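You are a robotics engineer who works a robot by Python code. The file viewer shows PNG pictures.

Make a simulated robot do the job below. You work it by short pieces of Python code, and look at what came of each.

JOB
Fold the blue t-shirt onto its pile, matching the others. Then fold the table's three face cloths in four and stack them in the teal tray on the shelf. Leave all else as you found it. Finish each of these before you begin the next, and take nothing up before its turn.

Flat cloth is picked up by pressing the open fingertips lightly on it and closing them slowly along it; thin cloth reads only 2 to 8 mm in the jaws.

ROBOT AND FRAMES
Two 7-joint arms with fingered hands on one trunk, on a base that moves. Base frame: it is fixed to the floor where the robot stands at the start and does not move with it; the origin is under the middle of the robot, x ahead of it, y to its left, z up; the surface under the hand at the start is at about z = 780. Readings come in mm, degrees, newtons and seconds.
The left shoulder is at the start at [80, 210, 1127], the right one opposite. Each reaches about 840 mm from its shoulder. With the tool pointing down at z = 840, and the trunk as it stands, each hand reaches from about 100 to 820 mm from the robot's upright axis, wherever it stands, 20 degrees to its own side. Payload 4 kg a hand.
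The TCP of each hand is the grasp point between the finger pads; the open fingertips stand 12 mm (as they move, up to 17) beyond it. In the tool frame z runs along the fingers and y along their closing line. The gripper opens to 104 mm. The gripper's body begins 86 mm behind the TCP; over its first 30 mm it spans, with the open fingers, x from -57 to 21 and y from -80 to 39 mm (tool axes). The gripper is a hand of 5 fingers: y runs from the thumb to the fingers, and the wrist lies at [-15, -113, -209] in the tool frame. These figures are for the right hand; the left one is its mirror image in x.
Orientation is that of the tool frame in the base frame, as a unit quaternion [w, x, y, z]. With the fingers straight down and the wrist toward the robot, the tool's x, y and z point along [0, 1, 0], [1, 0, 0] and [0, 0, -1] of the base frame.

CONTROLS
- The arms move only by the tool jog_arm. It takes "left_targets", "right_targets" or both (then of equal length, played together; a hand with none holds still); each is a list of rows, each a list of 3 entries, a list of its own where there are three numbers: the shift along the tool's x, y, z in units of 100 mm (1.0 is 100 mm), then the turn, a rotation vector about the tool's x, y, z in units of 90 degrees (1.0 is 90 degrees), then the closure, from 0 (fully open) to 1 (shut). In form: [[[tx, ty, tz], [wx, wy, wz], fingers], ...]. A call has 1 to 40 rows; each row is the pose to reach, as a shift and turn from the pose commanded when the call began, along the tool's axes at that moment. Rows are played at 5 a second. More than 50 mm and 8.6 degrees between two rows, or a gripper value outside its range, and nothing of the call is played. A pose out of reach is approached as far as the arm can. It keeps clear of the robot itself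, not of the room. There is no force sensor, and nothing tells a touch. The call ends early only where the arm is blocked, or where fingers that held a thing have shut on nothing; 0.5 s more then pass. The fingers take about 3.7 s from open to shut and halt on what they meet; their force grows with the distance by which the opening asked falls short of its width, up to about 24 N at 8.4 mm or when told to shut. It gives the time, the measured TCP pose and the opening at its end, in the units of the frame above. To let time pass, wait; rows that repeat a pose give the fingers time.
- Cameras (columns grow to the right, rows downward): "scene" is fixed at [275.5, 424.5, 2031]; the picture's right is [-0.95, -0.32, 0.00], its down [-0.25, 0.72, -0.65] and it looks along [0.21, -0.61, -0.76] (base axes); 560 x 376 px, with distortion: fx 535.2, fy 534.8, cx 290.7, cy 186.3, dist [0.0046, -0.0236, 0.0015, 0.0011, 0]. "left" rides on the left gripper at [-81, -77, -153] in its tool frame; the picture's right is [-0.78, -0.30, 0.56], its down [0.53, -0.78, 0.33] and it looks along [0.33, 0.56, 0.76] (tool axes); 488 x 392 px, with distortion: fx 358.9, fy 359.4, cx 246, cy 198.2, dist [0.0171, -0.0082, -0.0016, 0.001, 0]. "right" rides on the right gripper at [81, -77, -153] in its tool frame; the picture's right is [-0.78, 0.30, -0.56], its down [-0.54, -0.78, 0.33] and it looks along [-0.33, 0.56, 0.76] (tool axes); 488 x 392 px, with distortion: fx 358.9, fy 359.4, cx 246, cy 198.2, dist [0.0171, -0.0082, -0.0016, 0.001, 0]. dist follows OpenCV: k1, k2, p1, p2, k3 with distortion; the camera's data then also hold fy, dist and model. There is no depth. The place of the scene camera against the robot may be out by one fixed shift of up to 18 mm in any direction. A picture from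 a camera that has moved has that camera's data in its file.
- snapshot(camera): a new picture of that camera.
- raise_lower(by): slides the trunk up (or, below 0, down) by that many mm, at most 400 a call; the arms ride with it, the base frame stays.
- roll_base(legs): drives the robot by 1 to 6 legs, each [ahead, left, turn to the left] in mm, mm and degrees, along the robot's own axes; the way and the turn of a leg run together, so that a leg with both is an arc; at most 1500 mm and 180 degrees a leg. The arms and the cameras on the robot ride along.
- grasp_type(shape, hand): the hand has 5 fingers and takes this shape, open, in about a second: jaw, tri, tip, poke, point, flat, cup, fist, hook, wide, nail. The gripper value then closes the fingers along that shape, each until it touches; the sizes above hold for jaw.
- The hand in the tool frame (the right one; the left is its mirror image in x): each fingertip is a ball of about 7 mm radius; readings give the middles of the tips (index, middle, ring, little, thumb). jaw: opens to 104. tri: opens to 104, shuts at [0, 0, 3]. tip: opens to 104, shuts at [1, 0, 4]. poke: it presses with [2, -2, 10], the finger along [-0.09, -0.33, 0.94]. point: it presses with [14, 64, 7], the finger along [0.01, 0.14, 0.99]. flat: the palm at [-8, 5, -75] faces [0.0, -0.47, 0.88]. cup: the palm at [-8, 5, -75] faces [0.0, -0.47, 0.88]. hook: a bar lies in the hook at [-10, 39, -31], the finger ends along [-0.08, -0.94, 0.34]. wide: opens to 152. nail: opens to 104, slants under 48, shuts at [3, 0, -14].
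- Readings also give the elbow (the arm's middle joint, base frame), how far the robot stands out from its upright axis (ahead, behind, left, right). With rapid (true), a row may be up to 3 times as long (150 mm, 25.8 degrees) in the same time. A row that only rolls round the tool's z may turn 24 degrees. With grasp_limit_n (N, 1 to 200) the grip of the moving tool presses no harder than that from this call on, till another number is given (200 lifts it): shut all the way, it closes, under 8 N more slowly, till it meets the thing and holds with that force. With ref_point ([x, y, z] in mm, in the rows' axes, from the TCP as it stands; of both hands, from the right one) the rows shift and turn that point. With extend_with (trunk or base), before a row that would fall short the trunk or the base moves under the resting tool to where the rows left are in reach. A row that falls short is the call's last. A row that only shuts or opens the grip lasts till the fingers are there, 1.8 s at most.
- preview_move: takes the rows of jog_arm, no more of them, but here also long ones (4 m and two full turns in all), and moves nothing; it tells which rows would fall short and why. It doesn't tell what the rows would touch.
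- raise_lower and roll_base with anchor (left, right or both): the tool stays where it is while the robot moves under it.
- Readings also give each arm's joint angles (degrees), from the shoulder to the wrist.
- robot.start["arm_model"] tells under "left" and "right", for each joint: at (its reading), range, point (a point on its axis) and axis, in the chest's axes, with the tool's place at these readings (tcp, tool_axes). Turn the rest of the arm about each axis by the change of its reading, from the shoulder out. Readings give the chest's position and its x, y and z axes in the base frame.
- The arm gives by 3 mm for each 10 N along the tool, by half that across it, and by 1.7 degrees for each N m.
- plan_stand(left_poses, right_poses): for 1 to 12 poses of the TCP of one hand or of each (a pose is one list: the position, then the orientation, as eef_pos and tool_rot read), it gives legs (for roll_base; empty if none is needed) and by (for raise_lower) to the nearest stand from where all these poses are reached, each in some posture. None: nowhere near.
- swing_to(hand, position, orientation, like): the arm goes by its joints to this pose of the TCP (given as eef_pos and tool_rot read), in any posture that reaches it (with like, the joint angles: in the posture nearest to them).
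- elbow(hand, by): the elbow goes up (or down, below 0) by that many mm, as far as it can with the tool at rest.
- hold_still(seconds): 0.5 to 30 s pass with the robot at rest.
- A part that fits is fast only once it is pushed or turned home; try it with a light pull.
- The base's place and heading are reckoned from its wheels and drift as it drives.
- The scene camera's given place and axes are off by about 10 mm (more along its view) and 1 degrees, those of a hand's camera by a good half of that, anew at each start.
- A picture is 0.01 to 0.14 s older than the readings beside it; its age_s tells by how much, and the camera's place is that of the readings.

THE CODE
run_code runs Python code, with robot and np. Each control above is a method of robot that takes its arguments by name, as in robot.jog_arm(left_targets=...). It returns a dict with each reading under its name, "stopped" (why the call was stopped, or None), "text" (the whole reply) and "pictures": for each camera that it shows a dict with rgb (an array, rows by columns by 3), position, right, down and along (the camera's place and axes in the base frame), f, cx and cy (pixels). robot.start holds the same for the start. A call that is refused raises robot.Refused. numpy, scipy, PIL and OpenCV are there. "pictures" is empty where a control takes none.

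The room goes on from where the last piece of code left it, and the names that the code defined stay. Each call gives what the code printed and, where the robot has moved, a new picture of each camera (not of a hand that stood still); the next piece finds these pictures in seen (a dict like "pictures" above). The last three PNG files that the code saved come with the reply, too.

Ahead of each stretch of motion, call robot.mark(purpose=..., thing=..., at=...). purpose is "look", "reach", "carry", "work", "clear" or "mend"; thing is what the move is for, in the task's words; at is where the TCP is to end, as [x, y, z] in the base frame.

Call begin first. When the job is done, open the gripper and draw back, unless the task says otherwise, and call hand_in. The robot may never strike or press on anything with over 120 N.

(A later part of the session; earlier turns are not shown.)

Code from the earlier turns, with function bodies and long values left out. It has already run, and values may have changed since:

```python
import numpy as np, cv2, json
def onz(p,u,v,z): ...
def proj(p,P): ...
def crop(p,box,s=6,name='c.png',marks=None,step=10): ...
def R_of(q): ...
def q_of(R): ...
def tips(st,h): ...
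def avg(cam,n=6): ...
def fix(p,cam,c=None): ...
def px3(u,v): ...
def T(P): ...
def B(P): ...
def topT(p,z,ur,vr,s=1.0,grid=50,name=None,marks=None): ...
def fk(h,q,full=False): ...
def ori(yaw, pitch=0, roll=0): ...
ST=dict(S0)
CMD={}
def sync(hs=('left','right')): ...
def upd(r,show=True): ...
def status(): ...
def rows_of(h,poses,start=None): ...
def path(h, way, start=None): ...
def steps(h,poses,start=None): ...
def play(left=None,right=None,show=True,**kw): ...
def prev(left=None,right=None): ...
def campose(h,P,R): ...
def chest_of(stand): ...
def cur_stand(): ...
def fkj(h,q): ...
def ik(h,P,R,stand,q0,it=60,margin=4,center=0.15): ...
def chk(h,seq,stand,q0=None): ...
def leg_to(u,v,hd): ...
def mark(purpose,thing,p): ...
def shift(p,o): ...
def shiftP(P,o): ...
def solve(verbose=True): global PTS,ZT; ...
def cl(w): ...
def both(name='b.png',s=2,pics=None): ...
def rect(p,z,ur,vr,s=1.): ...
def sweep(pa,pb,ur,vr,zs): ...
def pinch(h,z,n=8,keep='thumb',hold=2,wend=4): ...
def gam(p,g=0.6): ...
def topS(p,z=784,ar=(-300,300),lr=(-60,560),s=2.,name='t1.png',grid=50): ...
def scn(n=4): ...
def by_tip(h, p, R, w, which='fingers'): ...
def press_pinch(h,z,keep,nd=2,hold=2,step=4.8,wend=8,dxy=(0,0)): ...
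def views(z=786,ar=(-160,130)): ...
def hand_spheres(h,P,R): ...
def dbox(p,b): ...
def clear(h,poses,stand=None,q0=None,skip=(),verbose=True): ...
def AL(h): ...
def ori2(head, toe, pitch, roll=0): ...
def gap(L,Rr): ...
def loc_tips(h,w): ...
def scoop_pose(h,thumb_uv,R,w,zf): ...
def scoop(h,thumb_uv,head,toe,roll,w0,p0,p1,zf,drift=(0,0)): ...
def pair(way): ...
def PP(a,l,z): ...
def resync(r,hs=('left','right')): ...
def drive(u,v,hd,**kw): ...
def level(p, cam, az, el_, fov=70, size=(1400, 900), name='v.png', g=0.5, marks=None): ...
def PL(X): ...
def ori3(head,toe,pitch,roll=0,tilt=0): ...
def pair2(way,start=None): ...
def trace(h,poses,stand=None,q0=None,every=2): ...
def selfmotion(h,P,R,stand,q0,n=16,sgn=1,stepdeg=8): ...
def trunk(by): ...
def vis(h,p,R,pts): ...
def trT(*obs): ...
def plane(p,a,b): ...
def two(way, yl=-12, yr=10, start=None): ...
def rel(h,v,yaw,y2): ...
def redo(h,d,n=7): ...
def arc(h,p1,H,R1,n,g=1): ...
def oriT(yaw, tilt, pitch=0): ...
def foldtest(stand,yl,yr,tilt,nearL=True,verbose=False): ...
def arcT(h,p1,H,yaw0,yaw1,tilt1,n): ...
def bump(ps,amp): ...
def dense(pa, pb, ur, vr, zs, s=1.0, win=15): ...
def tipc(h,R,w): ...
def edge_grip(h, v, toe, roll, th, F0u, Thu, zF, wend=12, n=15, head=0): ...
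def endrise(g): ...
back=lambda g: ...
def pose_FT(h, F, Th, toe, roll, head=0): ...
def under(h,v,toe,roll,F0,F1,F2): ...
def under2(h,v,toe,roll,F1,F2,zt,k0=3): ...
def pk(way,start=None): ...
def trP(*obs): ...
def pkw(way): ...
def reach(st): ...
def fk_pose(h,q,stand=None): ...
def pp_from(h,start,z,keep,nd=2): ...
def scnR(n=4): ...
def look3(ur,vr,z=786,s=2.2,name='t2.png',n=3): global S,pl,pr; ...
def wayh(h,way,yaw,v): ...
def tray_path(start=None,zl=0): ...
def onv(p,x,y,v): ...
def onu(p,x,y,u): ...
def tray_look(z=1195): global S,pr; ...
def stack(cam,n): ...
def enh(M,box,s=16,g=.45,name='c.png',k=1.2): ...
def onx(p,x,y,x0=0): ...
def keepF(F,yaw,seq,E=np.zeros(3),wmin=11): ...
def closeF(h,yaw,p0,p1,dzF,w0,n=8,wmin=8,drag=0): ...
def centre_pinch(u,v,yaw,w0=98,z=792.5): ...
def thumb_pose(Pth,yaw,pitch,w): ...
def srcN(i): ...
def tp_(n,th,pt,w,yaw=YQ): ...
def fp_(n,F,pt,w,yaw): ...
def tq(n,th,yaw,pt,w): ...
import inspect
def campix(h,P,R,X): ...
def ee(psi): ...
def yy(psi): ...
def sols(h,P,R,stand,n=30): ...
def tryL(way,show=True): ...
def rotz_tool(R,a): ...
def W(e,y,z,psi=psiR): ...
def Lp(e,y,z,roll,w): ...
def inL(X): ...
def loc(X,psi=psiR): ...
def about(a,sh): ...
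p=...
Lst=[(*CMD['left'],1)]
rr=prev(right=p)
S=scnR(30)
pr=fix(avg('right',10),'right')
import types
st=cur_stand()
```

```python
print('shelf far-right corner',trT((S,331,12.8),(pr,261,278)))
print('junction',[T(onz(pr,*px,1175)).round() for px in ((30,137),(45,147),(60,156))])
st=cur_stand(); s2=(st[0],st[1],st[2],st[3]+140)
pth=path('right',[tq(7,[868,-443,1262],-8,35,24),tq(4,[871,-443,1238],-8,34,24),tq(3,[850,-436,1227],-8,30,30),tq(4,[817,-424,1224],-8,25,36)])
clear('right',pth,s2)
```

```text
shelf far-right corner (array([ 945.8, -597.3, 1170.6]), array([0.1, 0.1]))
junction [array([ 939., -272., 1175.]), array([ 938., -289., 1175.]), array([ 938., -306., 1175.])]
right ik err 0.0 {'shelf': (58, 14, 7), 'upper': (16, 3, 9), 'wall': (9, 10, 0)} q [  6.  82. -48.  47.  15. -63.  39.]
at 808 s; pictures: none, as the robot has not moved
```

```python
def trunk2(by,anchor='both'):
    old={h:(np.array(ST[h+'_eef_pos']),R_of(ST[h+'_tool_rot'])) for h in CMD}
    r=robot.raise_lower(by=by,anchor=anchor)
    for k,v_ in r.items():
        if k!='pictures': ST[k]=v_
    for h in ('left','right'):
        P,R=np.array(ST[h+'_eef_pos']),R_of(ST[h+'_tool_rot']); D=R@old[h][1].T
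        CMD[h]=(P+(CMD[h][0]-old[h][0]),D@CMD[h][1])
    upd(r); return r
mark('mend','pink face cloth',thumb_pose([871,-443,1238],-8,34,24))
r=trunk2(140); print(r['text'][:200])
p=path('right',[tq(4,[785,-442,1278],-4,34,40),tq(5,[866,-443,1258],-8,35,24)])
print(steps('right',p)); clear('right',p)
rr=prev(right=p+path('right',[tq(4,[871,-443,1238],-8,34,24),tq(3,[850,-436,1227],-8,30,30),tq(4,[817,-424,1224],-8,25,36)],start=p[-1]))
```

```text
t 810.7 stopped None base [  49. -307.] -0.4 chest z 1303.9
  left [ 530.3 -231.7  999.1] err [ 0.5  3.5 -0.6] 0.6 w 9.8 tip z [ 987.1  988.   991.7 1003.8  992.1] elbow [ 354.   61. 1183.]
  right [ 715.2 -440.  1317.3] err [0.6 0.3 0. ] 0.1 w 56.5 tip z [1324.9 1325.5 1328.7 1336.1 1288.7] elbow [ 380. -679. 1284.]
time: 810.7
left_eef_pos: [401.3, -417.0, 999.1]
left_tool_rot: [0.003, 0.788, 0.616, -0.001]
left_width: 9.8
left_shape: jaw
left_fingertips: [[-7.8, 15.4, 5.1], [10.6, 13.0, 4.1], [28.2, 8.8, 0.3], 
(np.float64(31.2), np.float64(1.2))
right ik err 0.0 {'upper': (24, 4, 9), 'wall': (15, 8, 0)} q [  6.  86. -54.  39.  14. -50.  44.]
every row is in reach
right fingertips at the last pose, as now bent (base frame): [[643.0, -727.0, 1249.0], [635.0, -742.0, 1249.0], [626.0, -755.0, 1253.0], [613.0, -765.0, 1261.0], [584.0, -700.0, 1220.0]]
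at 811 s; pictures: scene
```

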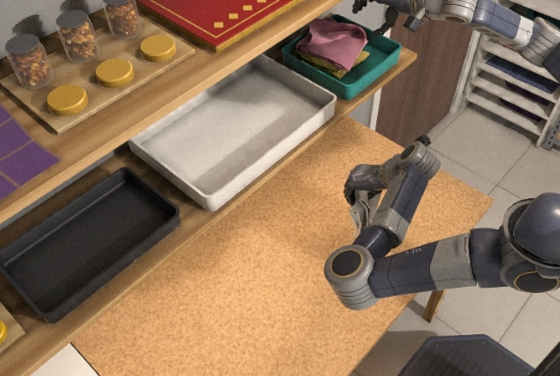

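```python
play(right=p); tray_look(1240); S=scnR(16)
crop(gam(S,.6),(285,0,395,90),13,'c.png'); crop(gam(pr,.55),(40,130,380,392),5,'d.png',step=20)
print(T(tips(ST,'right')).round(1))
```

```text
t 813.8 stopped None base [  49. -307.] -0.4 chest z 1303.4
  left [ 530.4 -231.3  999.6] err [ 0.5  3.8 -0.1] 0.6 w 9.8 tip z [ 987.6  988.5  992.2 1004.3  992.6] elbow [ 354.   61. 1183.]
  right [ 880.6 -445.2 1271.6] err [ 0.6 -0.2  0.7] 0.2 w 23.7 tip z [1271.9 1272.2 1276.1 1286.8 1251.2] elbow [ 420. -582. 1288.]
[[ 898.6 -441.3 1278.9]
 [ 895.7 -458.9 1279.2]
 [ 893.  -474.4 1283.1]
 [ 885.1 -488.6 1293.8]
 [ 867.3 -443.5 1258.2]]
at 814 s; pictures: scene, right, t2.png, c.png, d.png
```

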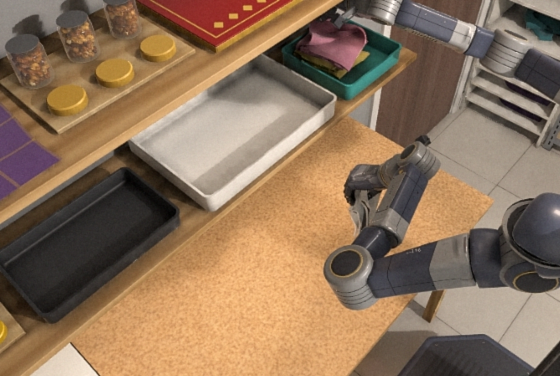

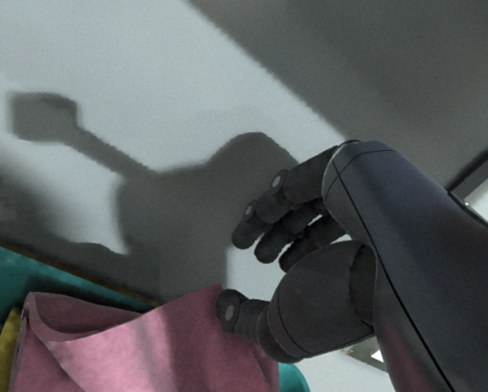

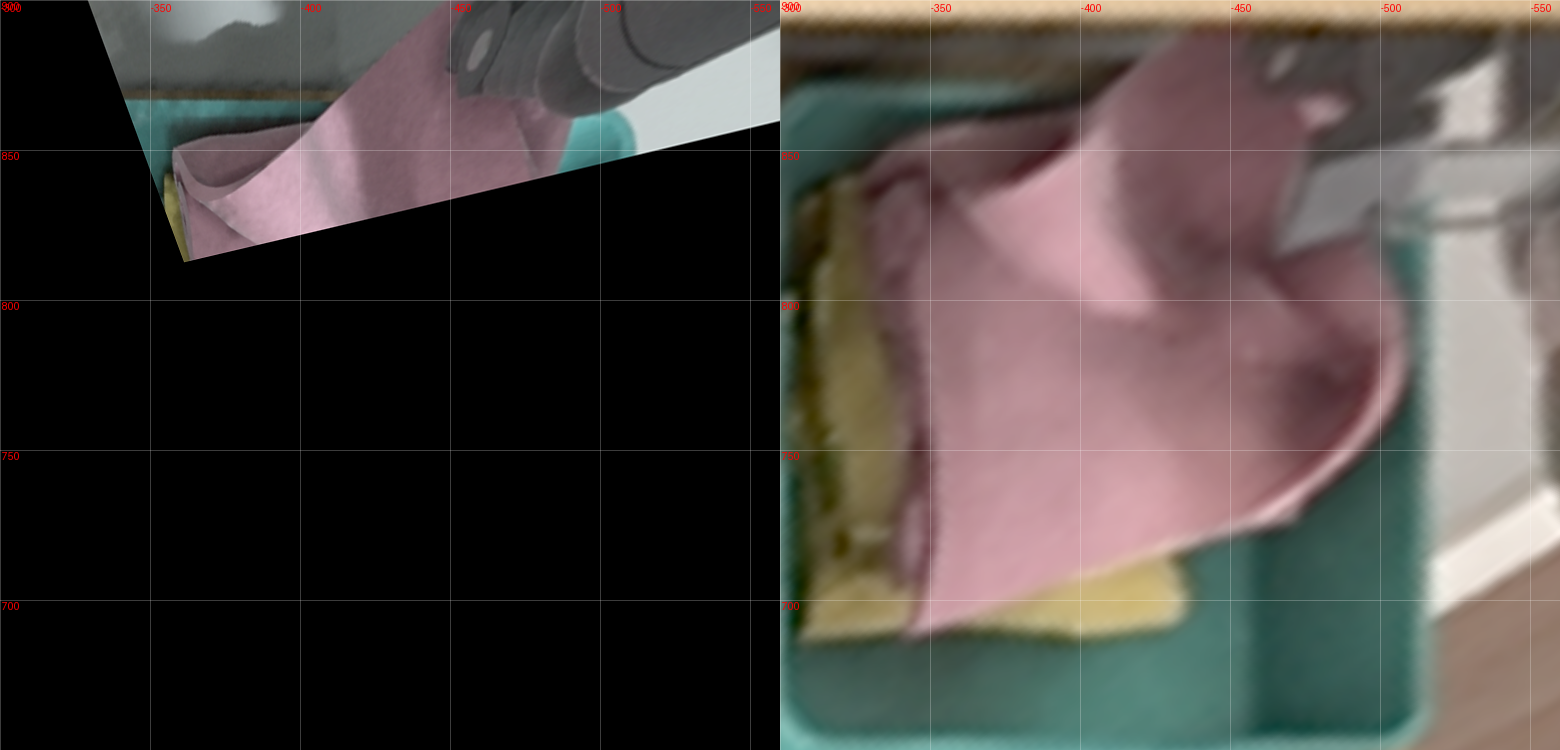

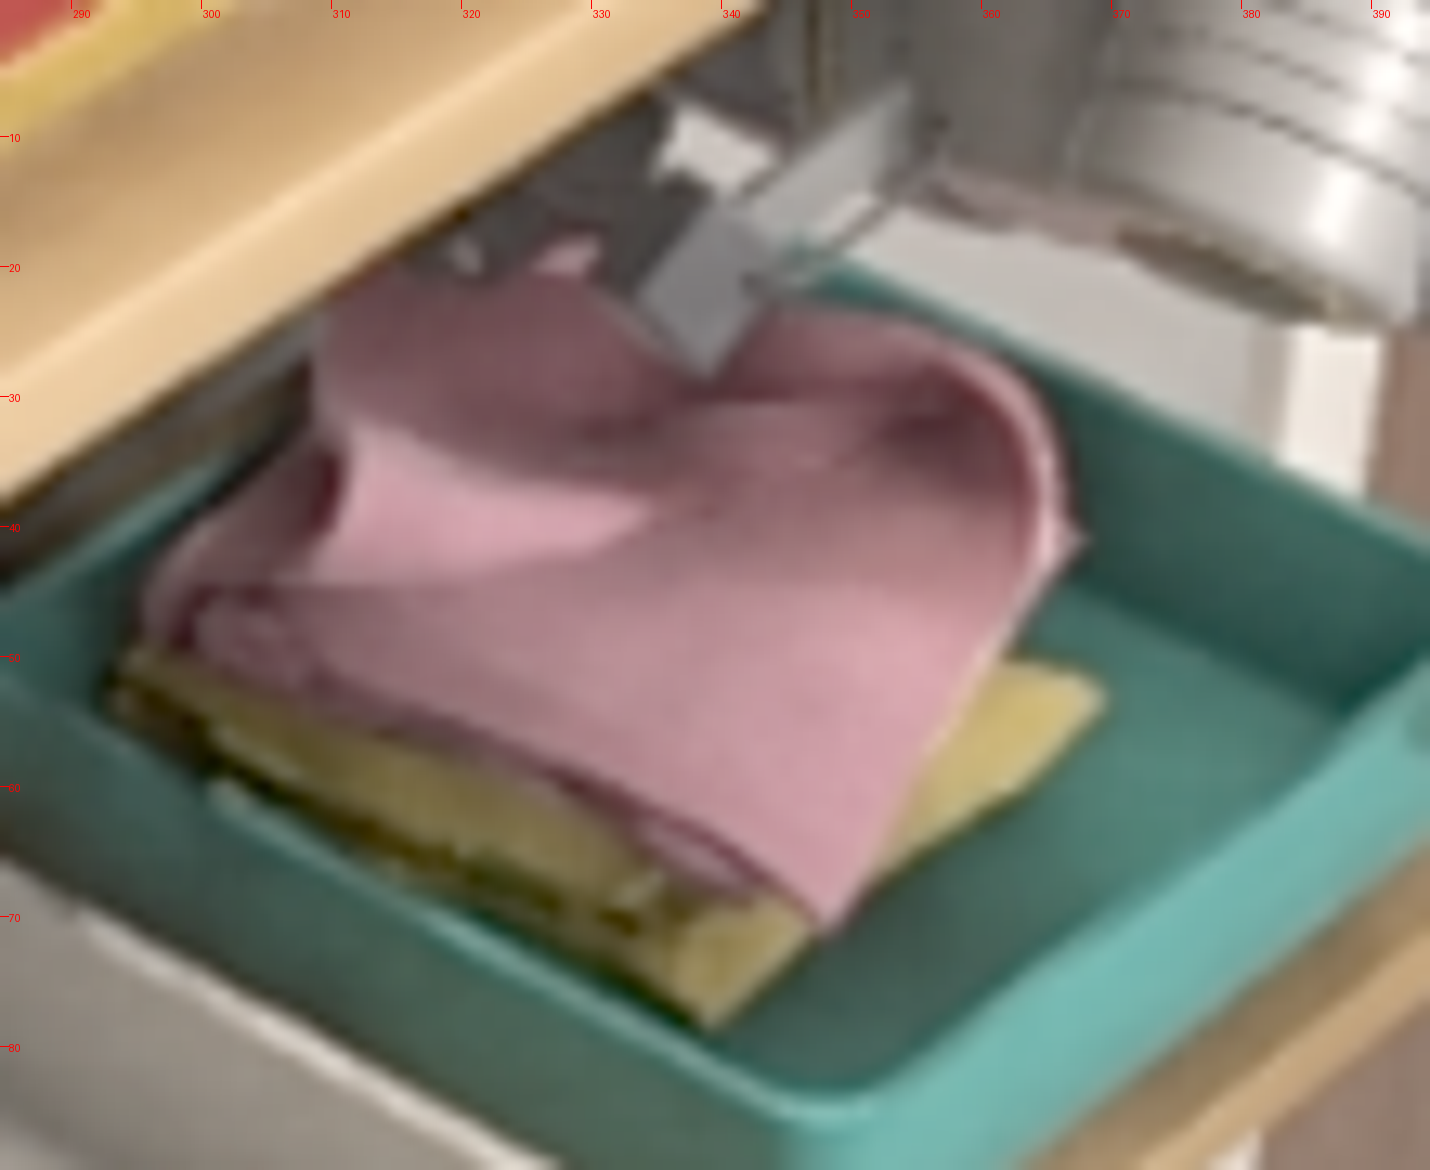

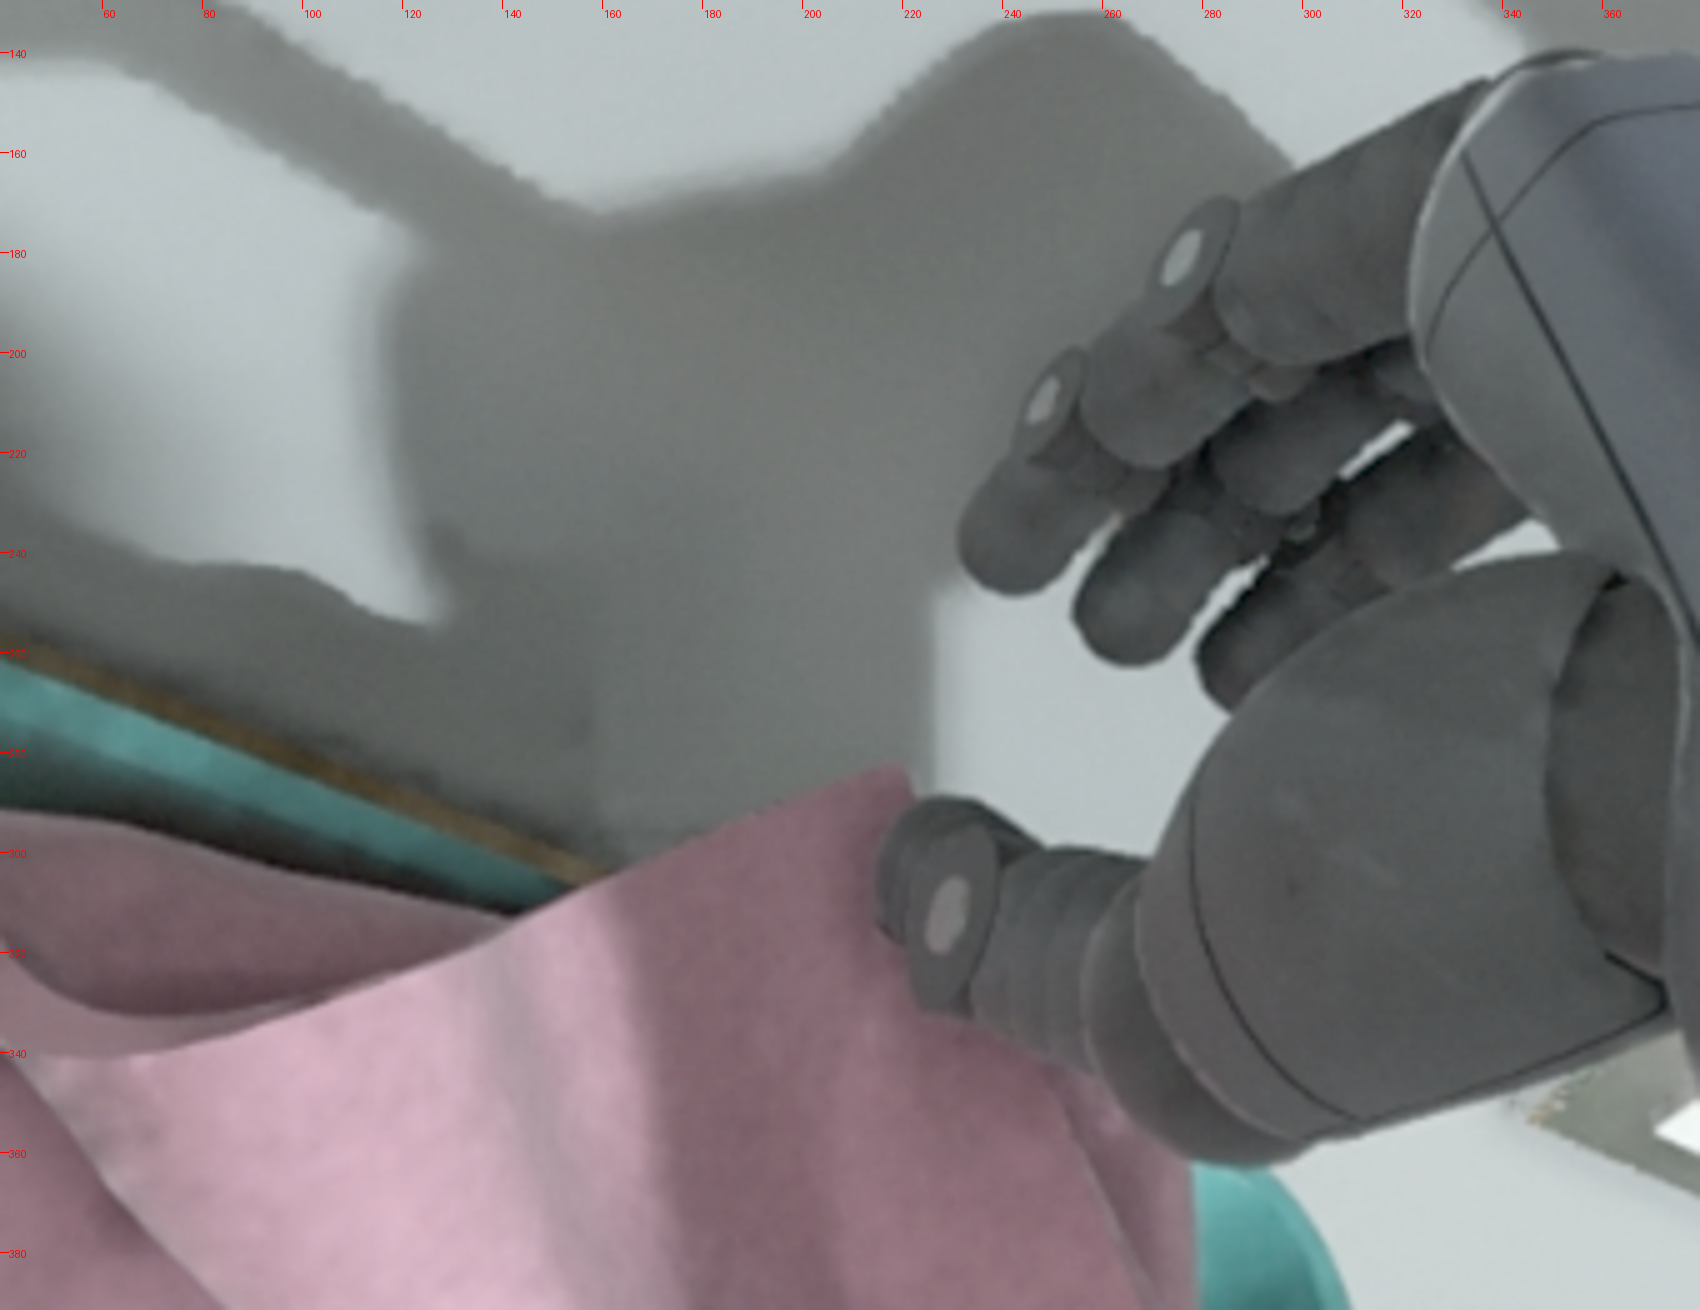

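```python
print([onu(pr,219,283,u) for u in (875,890,905,920)])
print('left edge',[onu(pr,145,312,u) for u in (850,860,870)], [onu(pr,160,305,u) for u in (860,870,880)])
print('far fold',[onu(pr,140,312,u) for u in (865,875,885)])
print('thumb IP',[onu(pr,229,312,u) for u in (845,855,865)])
```

```text
[array([ 875., -435., 1261.]), array([ 890., -445., 1251.]), array([ 905., -456., 1240.]), array([ 920., -466., 1229.])]
left edge [array([ 850., -400., 1251.]), array([ 860., -405., 1241.]), array([ 870., -411., 1231.])] [array([ 860., -409., 1248.]), array([ 870., -414., 1239.]), array([ 880., -420., 1230.])]
far fold [array([ 865., -406., 1235.]), array([ 875., -411., 1225.]), array([ 885., -416., 1215.])]
thumb IP [array([ 845., -428., 1272.]), array([ 855., -436., 1263.]), array([ 865., -444., 1255.])]
at 814 s; pictures: none, as the robot has not moved
```

```python
p=path('right',[tq(4,[862,-441,1238],-9,31,27),tq(3,[848,-437,1228],-11,26,33),tq(5,[820,-427,1223],-14,19,40)])
print(steps('right',p)); clear('right',p)
rr=prev(right=p)
if 'every row' in rr['text']:
    play(right=p); tray_look(1230); S=scnR(16)
    crop(gam(S,.6),(285,0,395,90),13,'c.png'); crop(gam(pr,.55),(40,130,380,392),5,'d.png',step=20)
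    print(T(tips(ST,'right')).round(1))
```

```text
(np.float64(6.8), np.float64(1.8))
right ik err 0.0 {'upper': (25, 11, 9), 'wall': (13, 2, 0)} q [  1.  88. -48.  35.  17. -66.  41.]
every row is in reach
right fingertips at the last pose, as now bent (base frame): [[633.0, -730.0, 1237.0], [623.0, -744.0, 1237.0], [613.0, -756.0, 1242.0], [602.0, -766.0, 1253.0], [601.0, -713.0, 1226.0]]
t 816.7 stopped None base [  49. -307.] -0.4 chest z 1302.6
  left [ 530.5 -231.4  999.6] err [ 0.7  3.8 -0.1] 0.6 w 9.8 tip z [ 987.6  988.5  992.2 1004.3  992.6] elbow [ 354.   61. 1183.]
  right [ 844.8 -432.9 1234.8] err [0.8 0.1 0.6] 0.3 w 40.8 tip z [1232.9 1231.8 1236.9 1248.8 1216. ] elbow [ 424. -557. 1300.]
[[ 872.5 -434.1 1239.9]
 [ 867.6 -450.8 1238.8]
 [ 864.2 -465.1 1243.9]
 [ 857.6 -480.6 1255.8]
 [ 818.7 -427.6 1223. ]]
at 817 s; pictures: scene, right, t2.png, c.png, d.png
```

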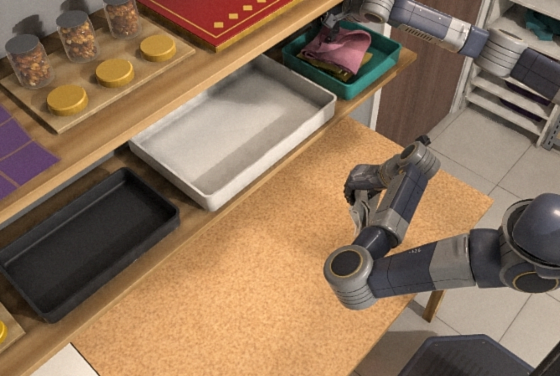

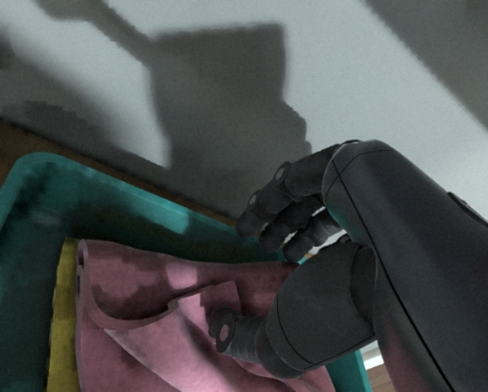

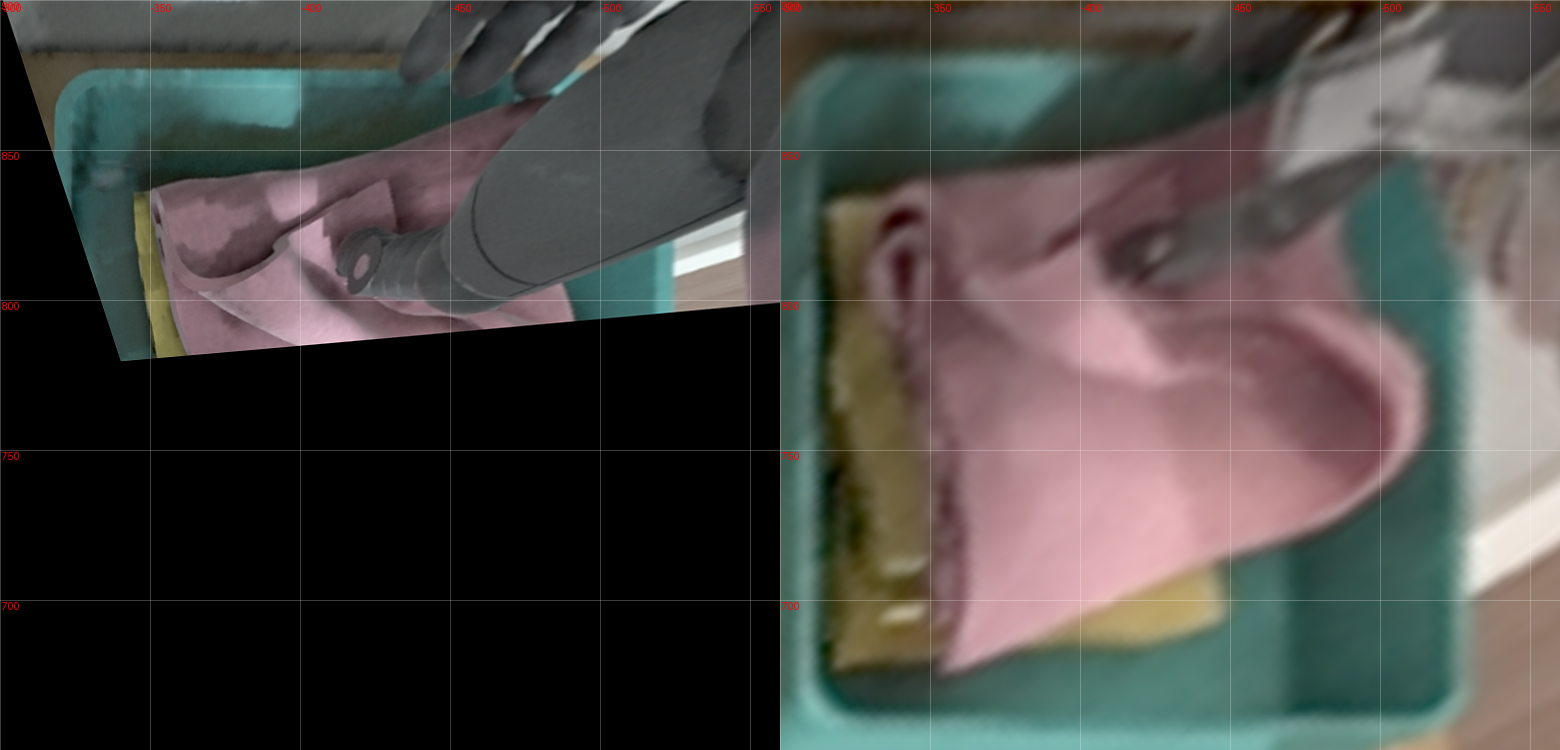

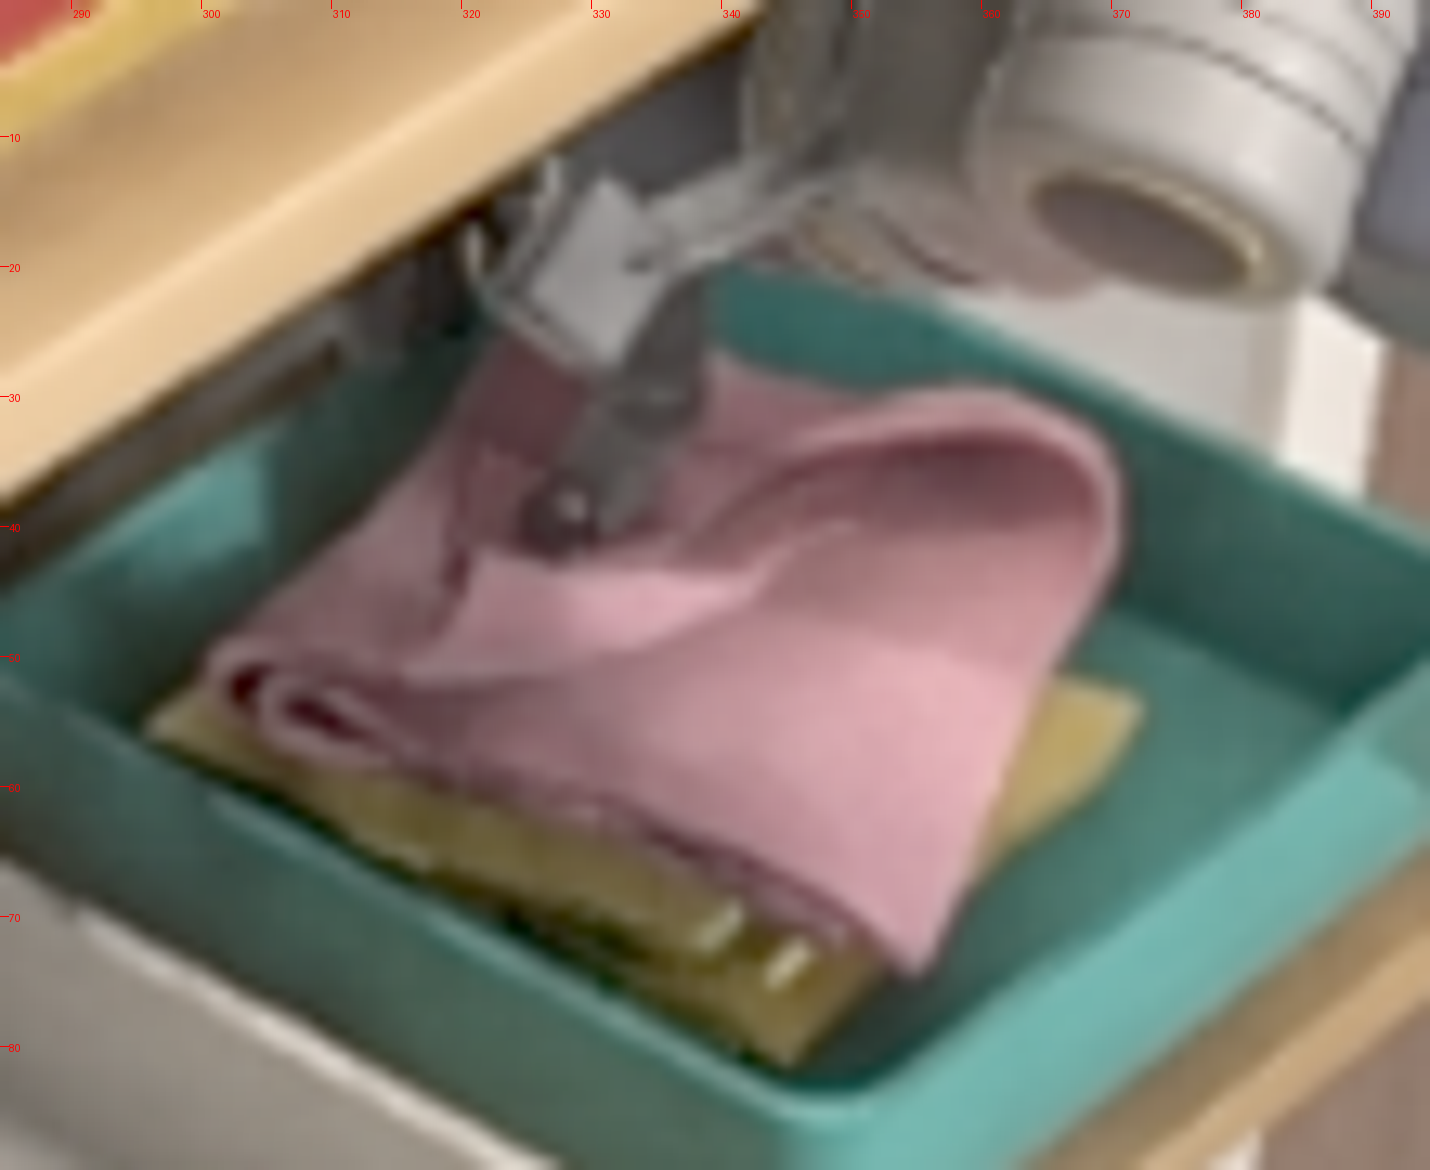

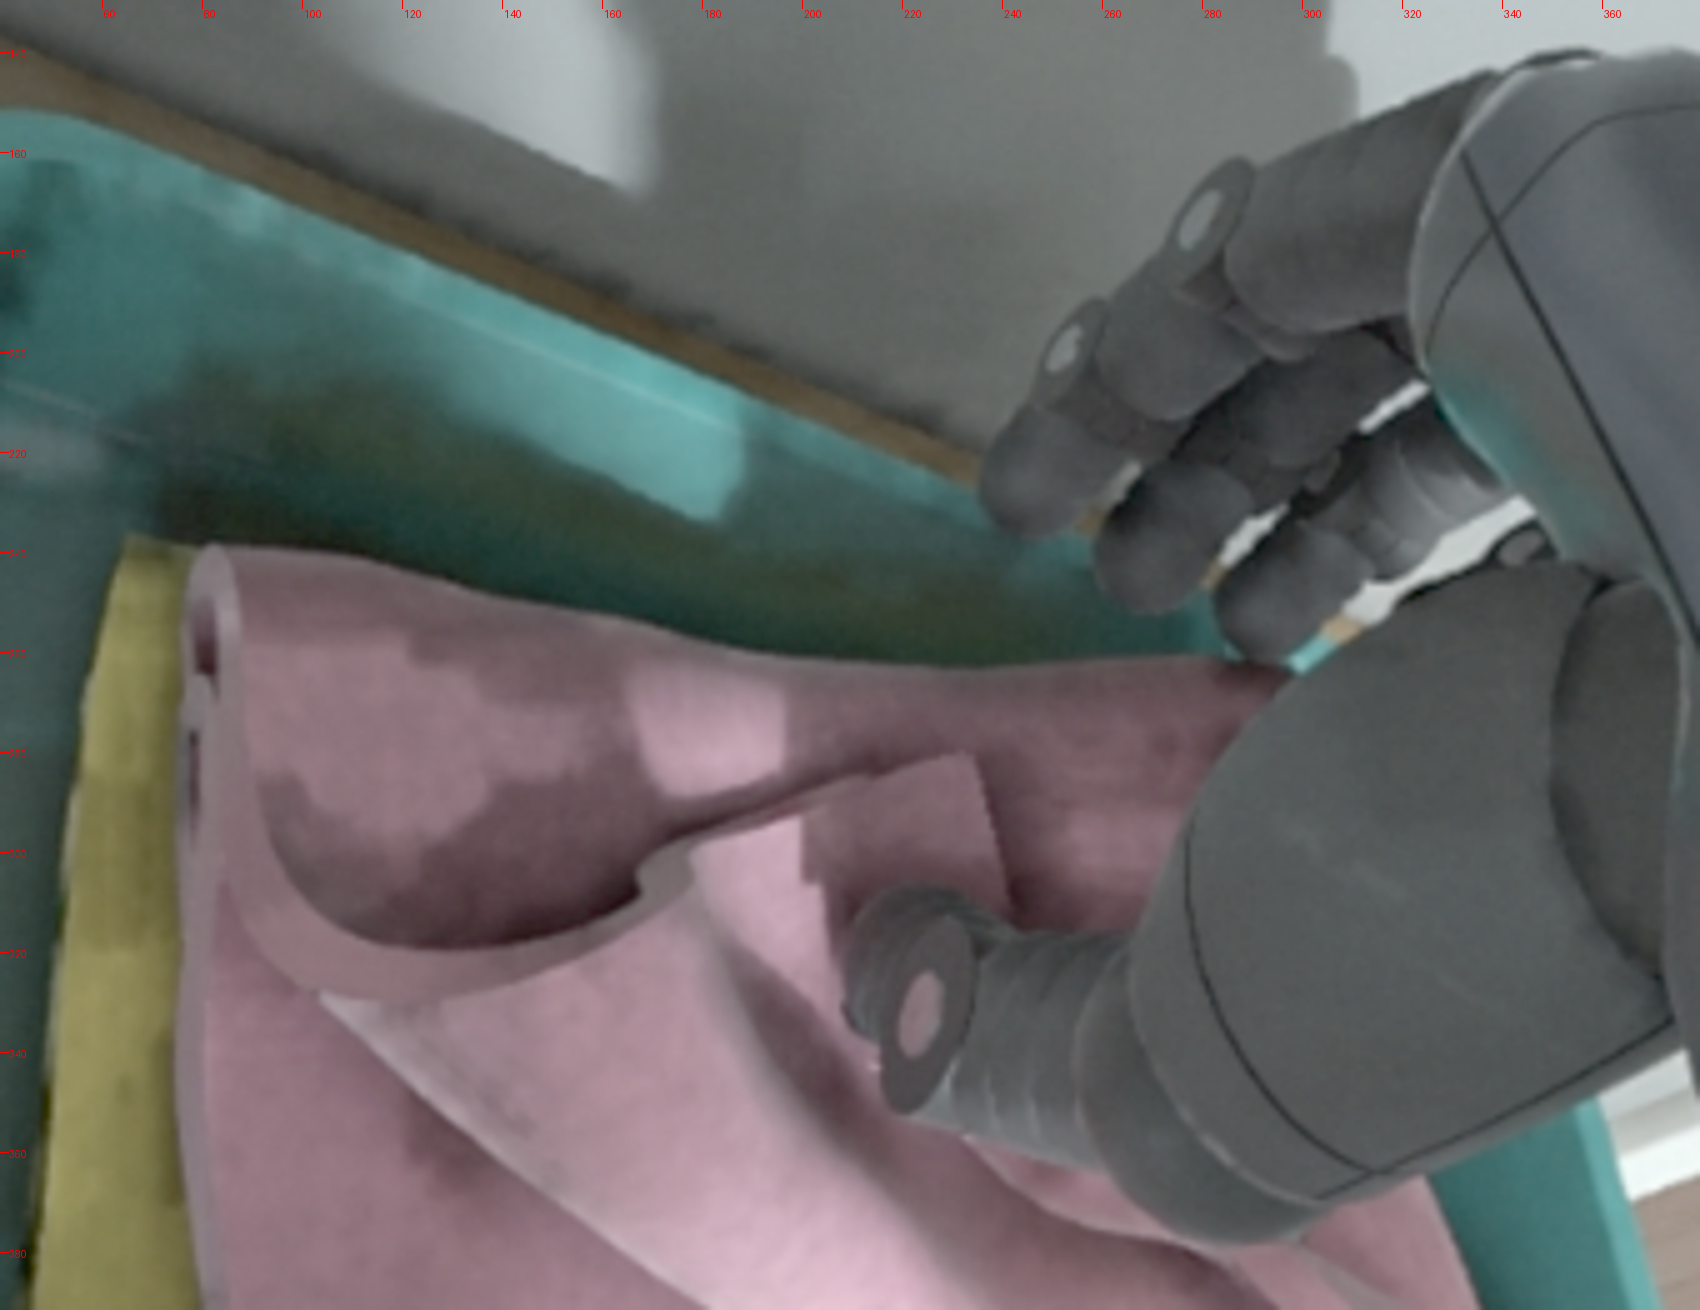

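```python
p=path('right',[tq(3,[809,-423,1229],-15,18,42),tq(6,[779,-411,1232],-17,15,44)])
print(steps('right',p)); clear('right',p)
rr=prev(right=p)
if 'every row' in rr['text']:
    play(right=p); tray_look(1230); S=scnR(16)
    crop(gam(S,.6),(285,0,395,90),13,'c.png'); crop(gam(pr,.55),(40,130,380,392),5,'d.png',step=20)
    print(T(tips(ST,'right')).round(1))
```

```text
(np.float64(6.8), np.float64(0.6))
right ik err 0.0 {'upper': (5, 8, 9), 'wall': (37, 0, 2)} q [  3.  89. -53.  43.  22. -77.  46.]
every row is in reach
right fingertips at the last pose, as now bent (base frame): [[609.0, -708.0, 1246.0], [598.0, -721.0, 1246.0], [587.0, -733.0, 1250.0], [576.0, -744.0, 1262.0], [563.0, -678.0, 1232.0]]
t 818.9 stopped None base [  49. -307.] -0.4 chest z 1302.6
  left [ 530.5 -231.3  999.6] err [ 0.6  3.9 -0.1] 0.6 w 9.8 tip z [ 987.6  988.5  992.2 1004.3  992.6] elbow [ 354.   61. 1183.]
  right [ 805.7 -419.  1242.7] err [0.5 0.  0.8] 0.2 w 43.4 tip z [1239.5 1239.7 1243.8 1255.4 1225.8] elbow [ 424. -561. 1302.]
[[ 834.2 -421.5 1246.5]
 [ 830.  -438.  1246.7]
 [ 825.  -454.  1250.8]
 [ 819.4 -468.6 1262.4]
 [ 779.2 -411.9 1232.8]]
at 819 s; pictures: scene, right, t2.png, c.png, d.png
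```

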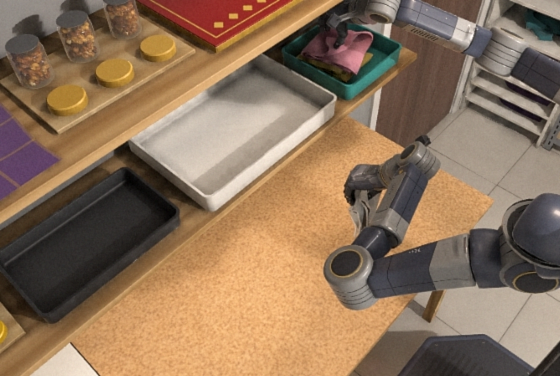

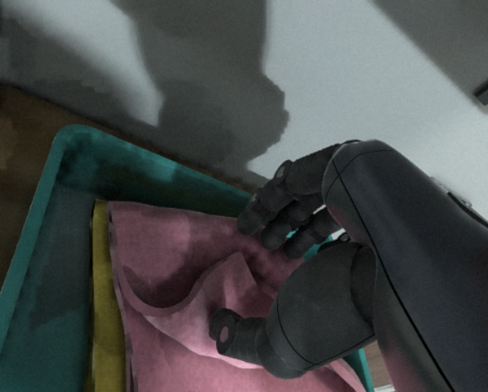

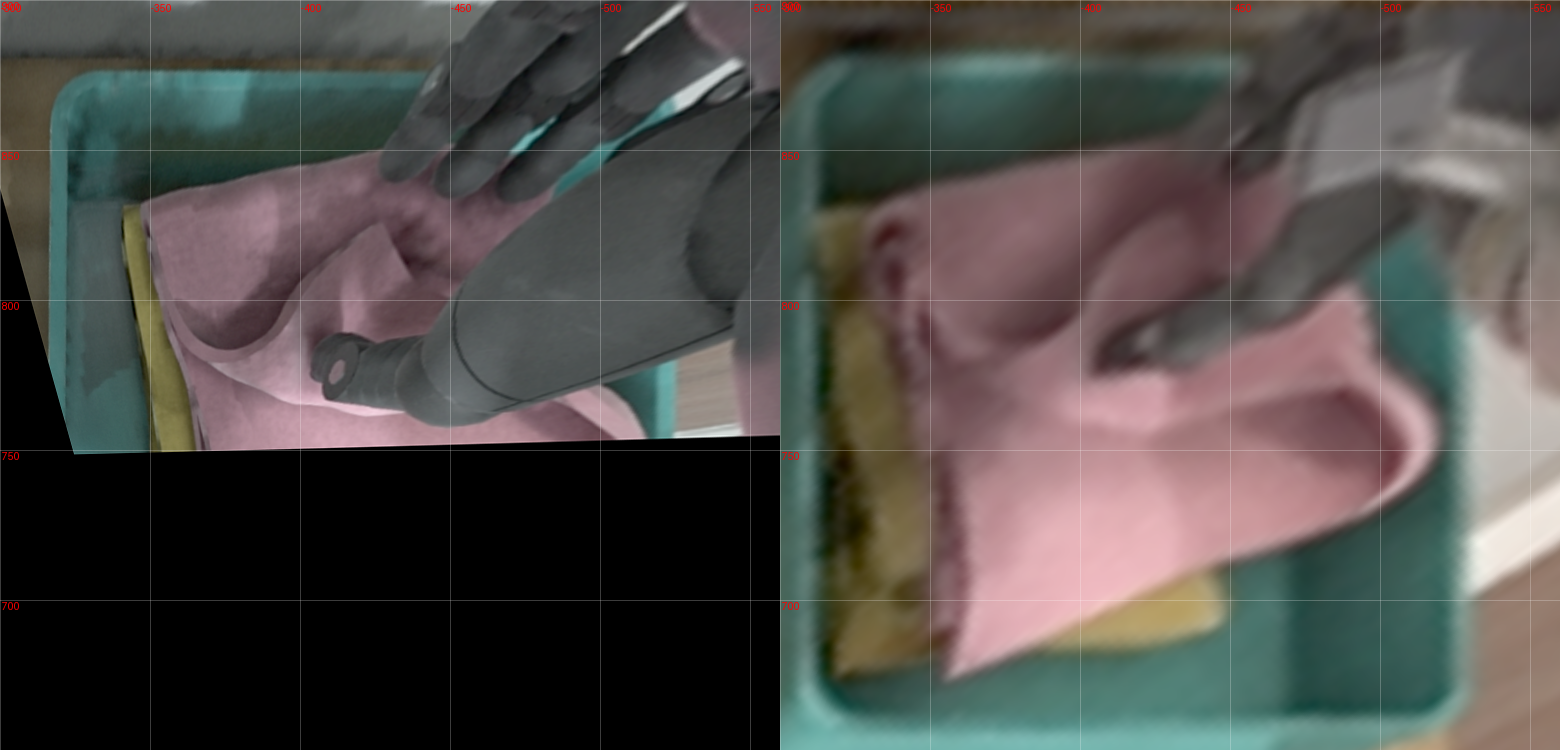

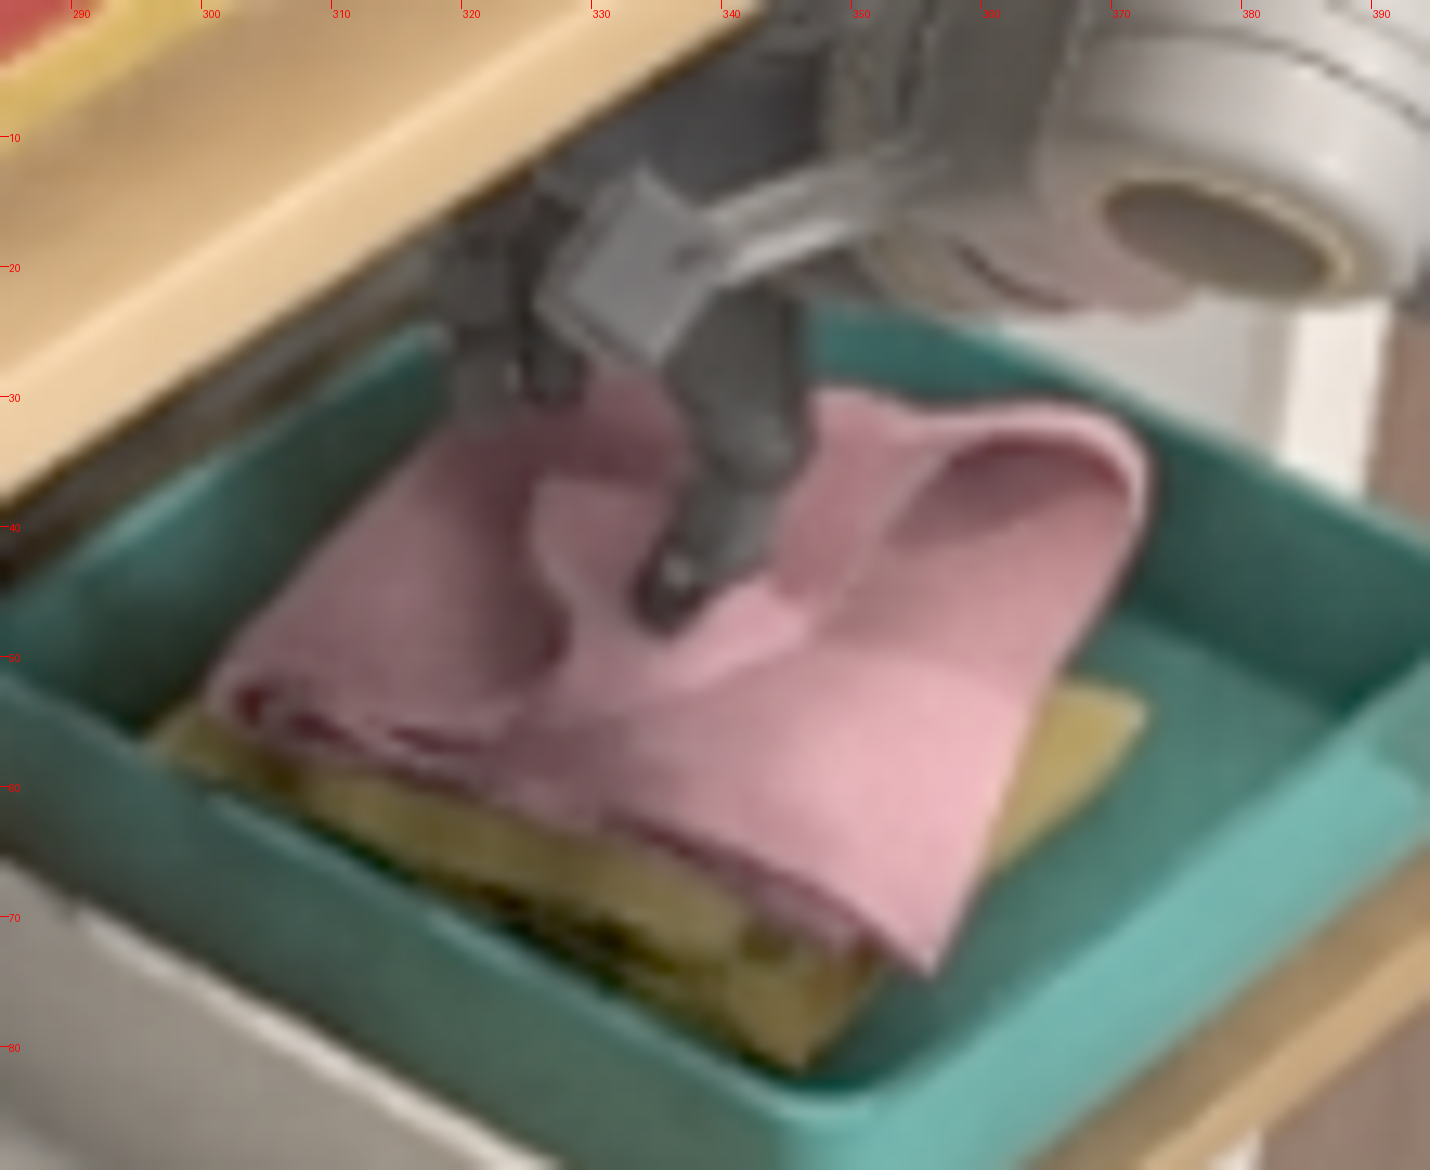

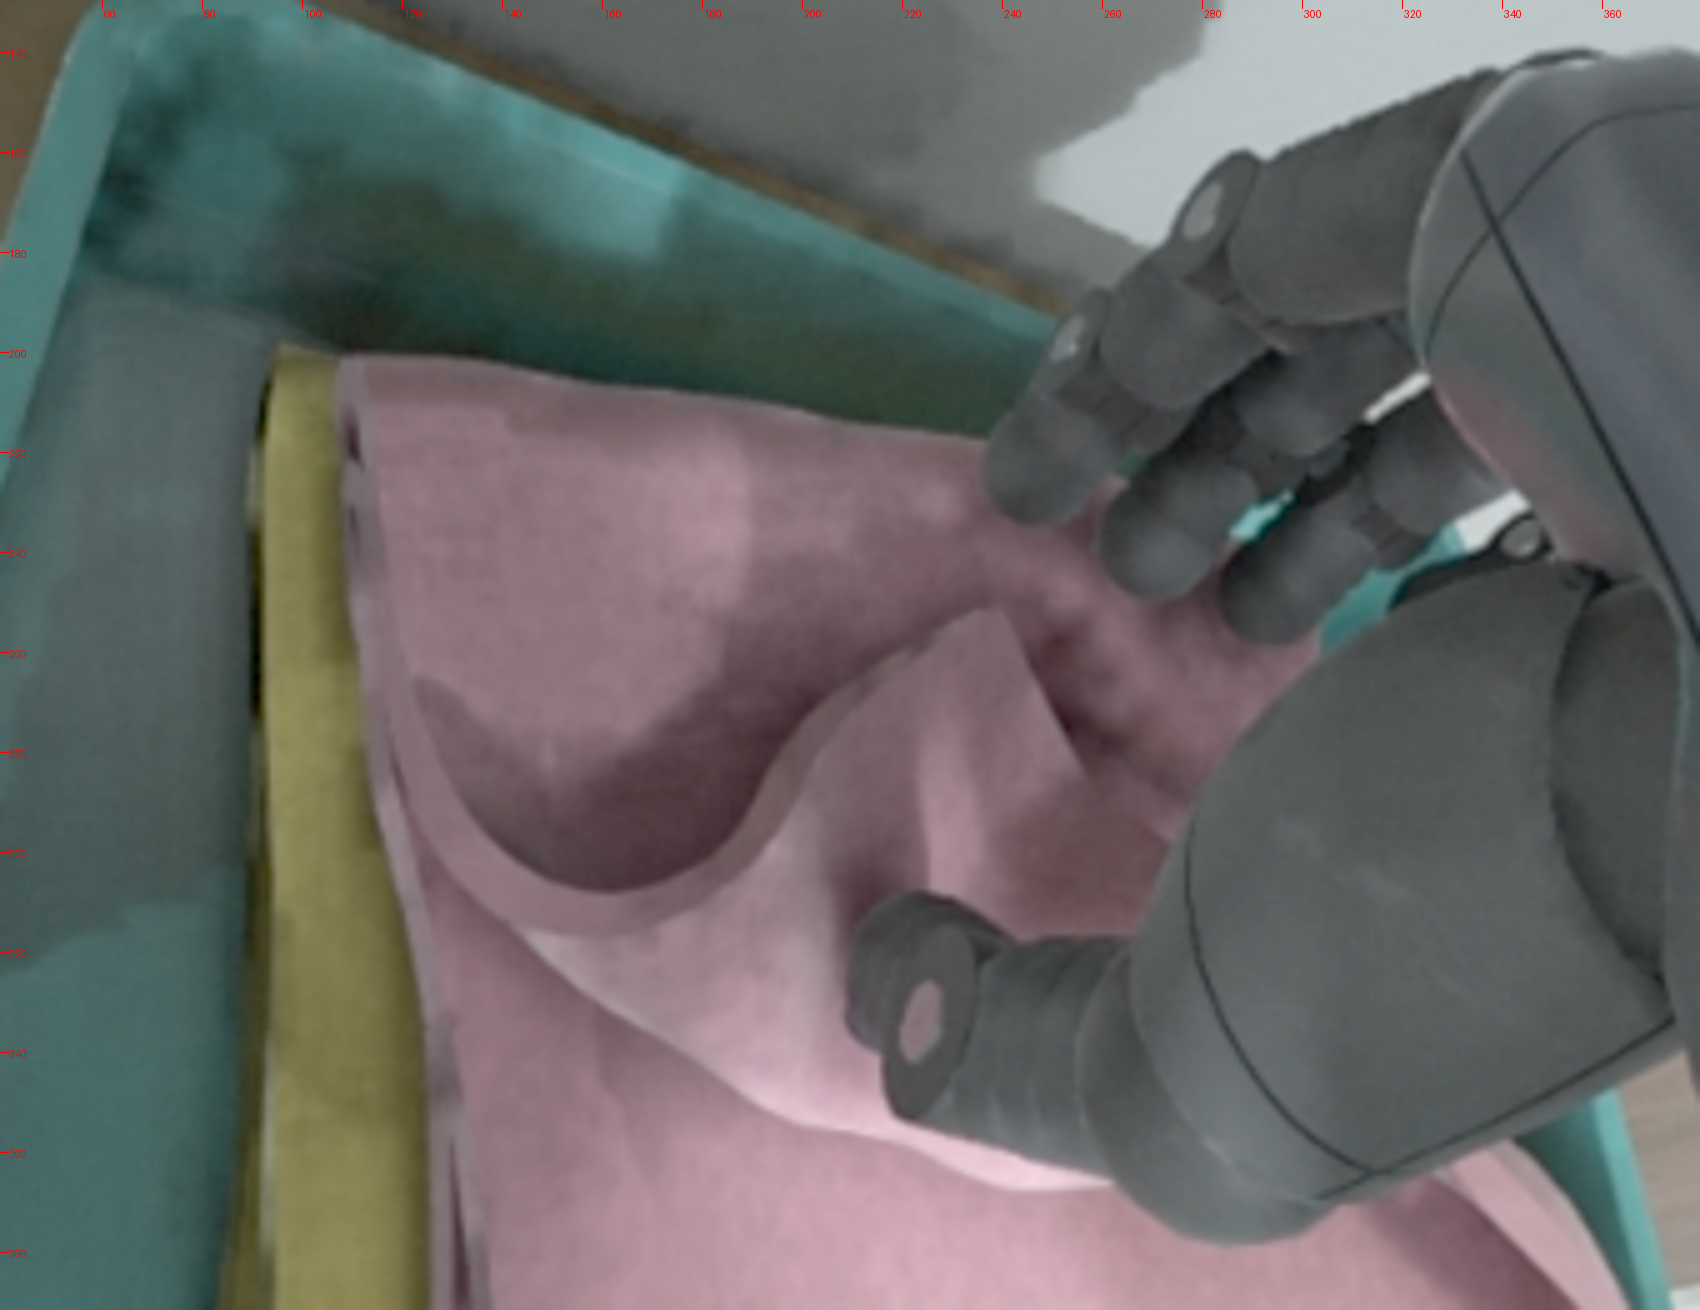

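```python
S=scnR(30); pr=fix(avg('right',10),'right')
for nm,a,b in [('tip',(325.8,36.7),(238,251)),('left edge',(328,45.5),(198,281)),('left low',(322,55),(150,314)),('FL fold',(301.5,53),(109,202))]:
    print(nm,trT((S,*a),(pr,*b)))
print([T(onz(pr,238,251,z)).round() for z in (1220,1230,1240,1250)])
crop(gam(S,.6),(312,22,356,62),28,'c.png')
```

```text
tip (array([ 822.7, -421.9, 1234.7]), array([0.2, 0.2]))
left edge (array([ 796.8, -396.1, 1234.1]), array([2., 2.]))
left low (array([ 788.3, -374.3, 1220.4]), array([5.2, 5.2]))
FL fold (array([ 845. , -352.7, 1212. ]), array([0.3, 0.3]))
[array([ 833., -434., 1220.]), array([ 826., -426., 1230.]), array([ 819., -418., 1240.]), array([ 811., -409., 1250.])]
at 819 s; pictures: c.png
```

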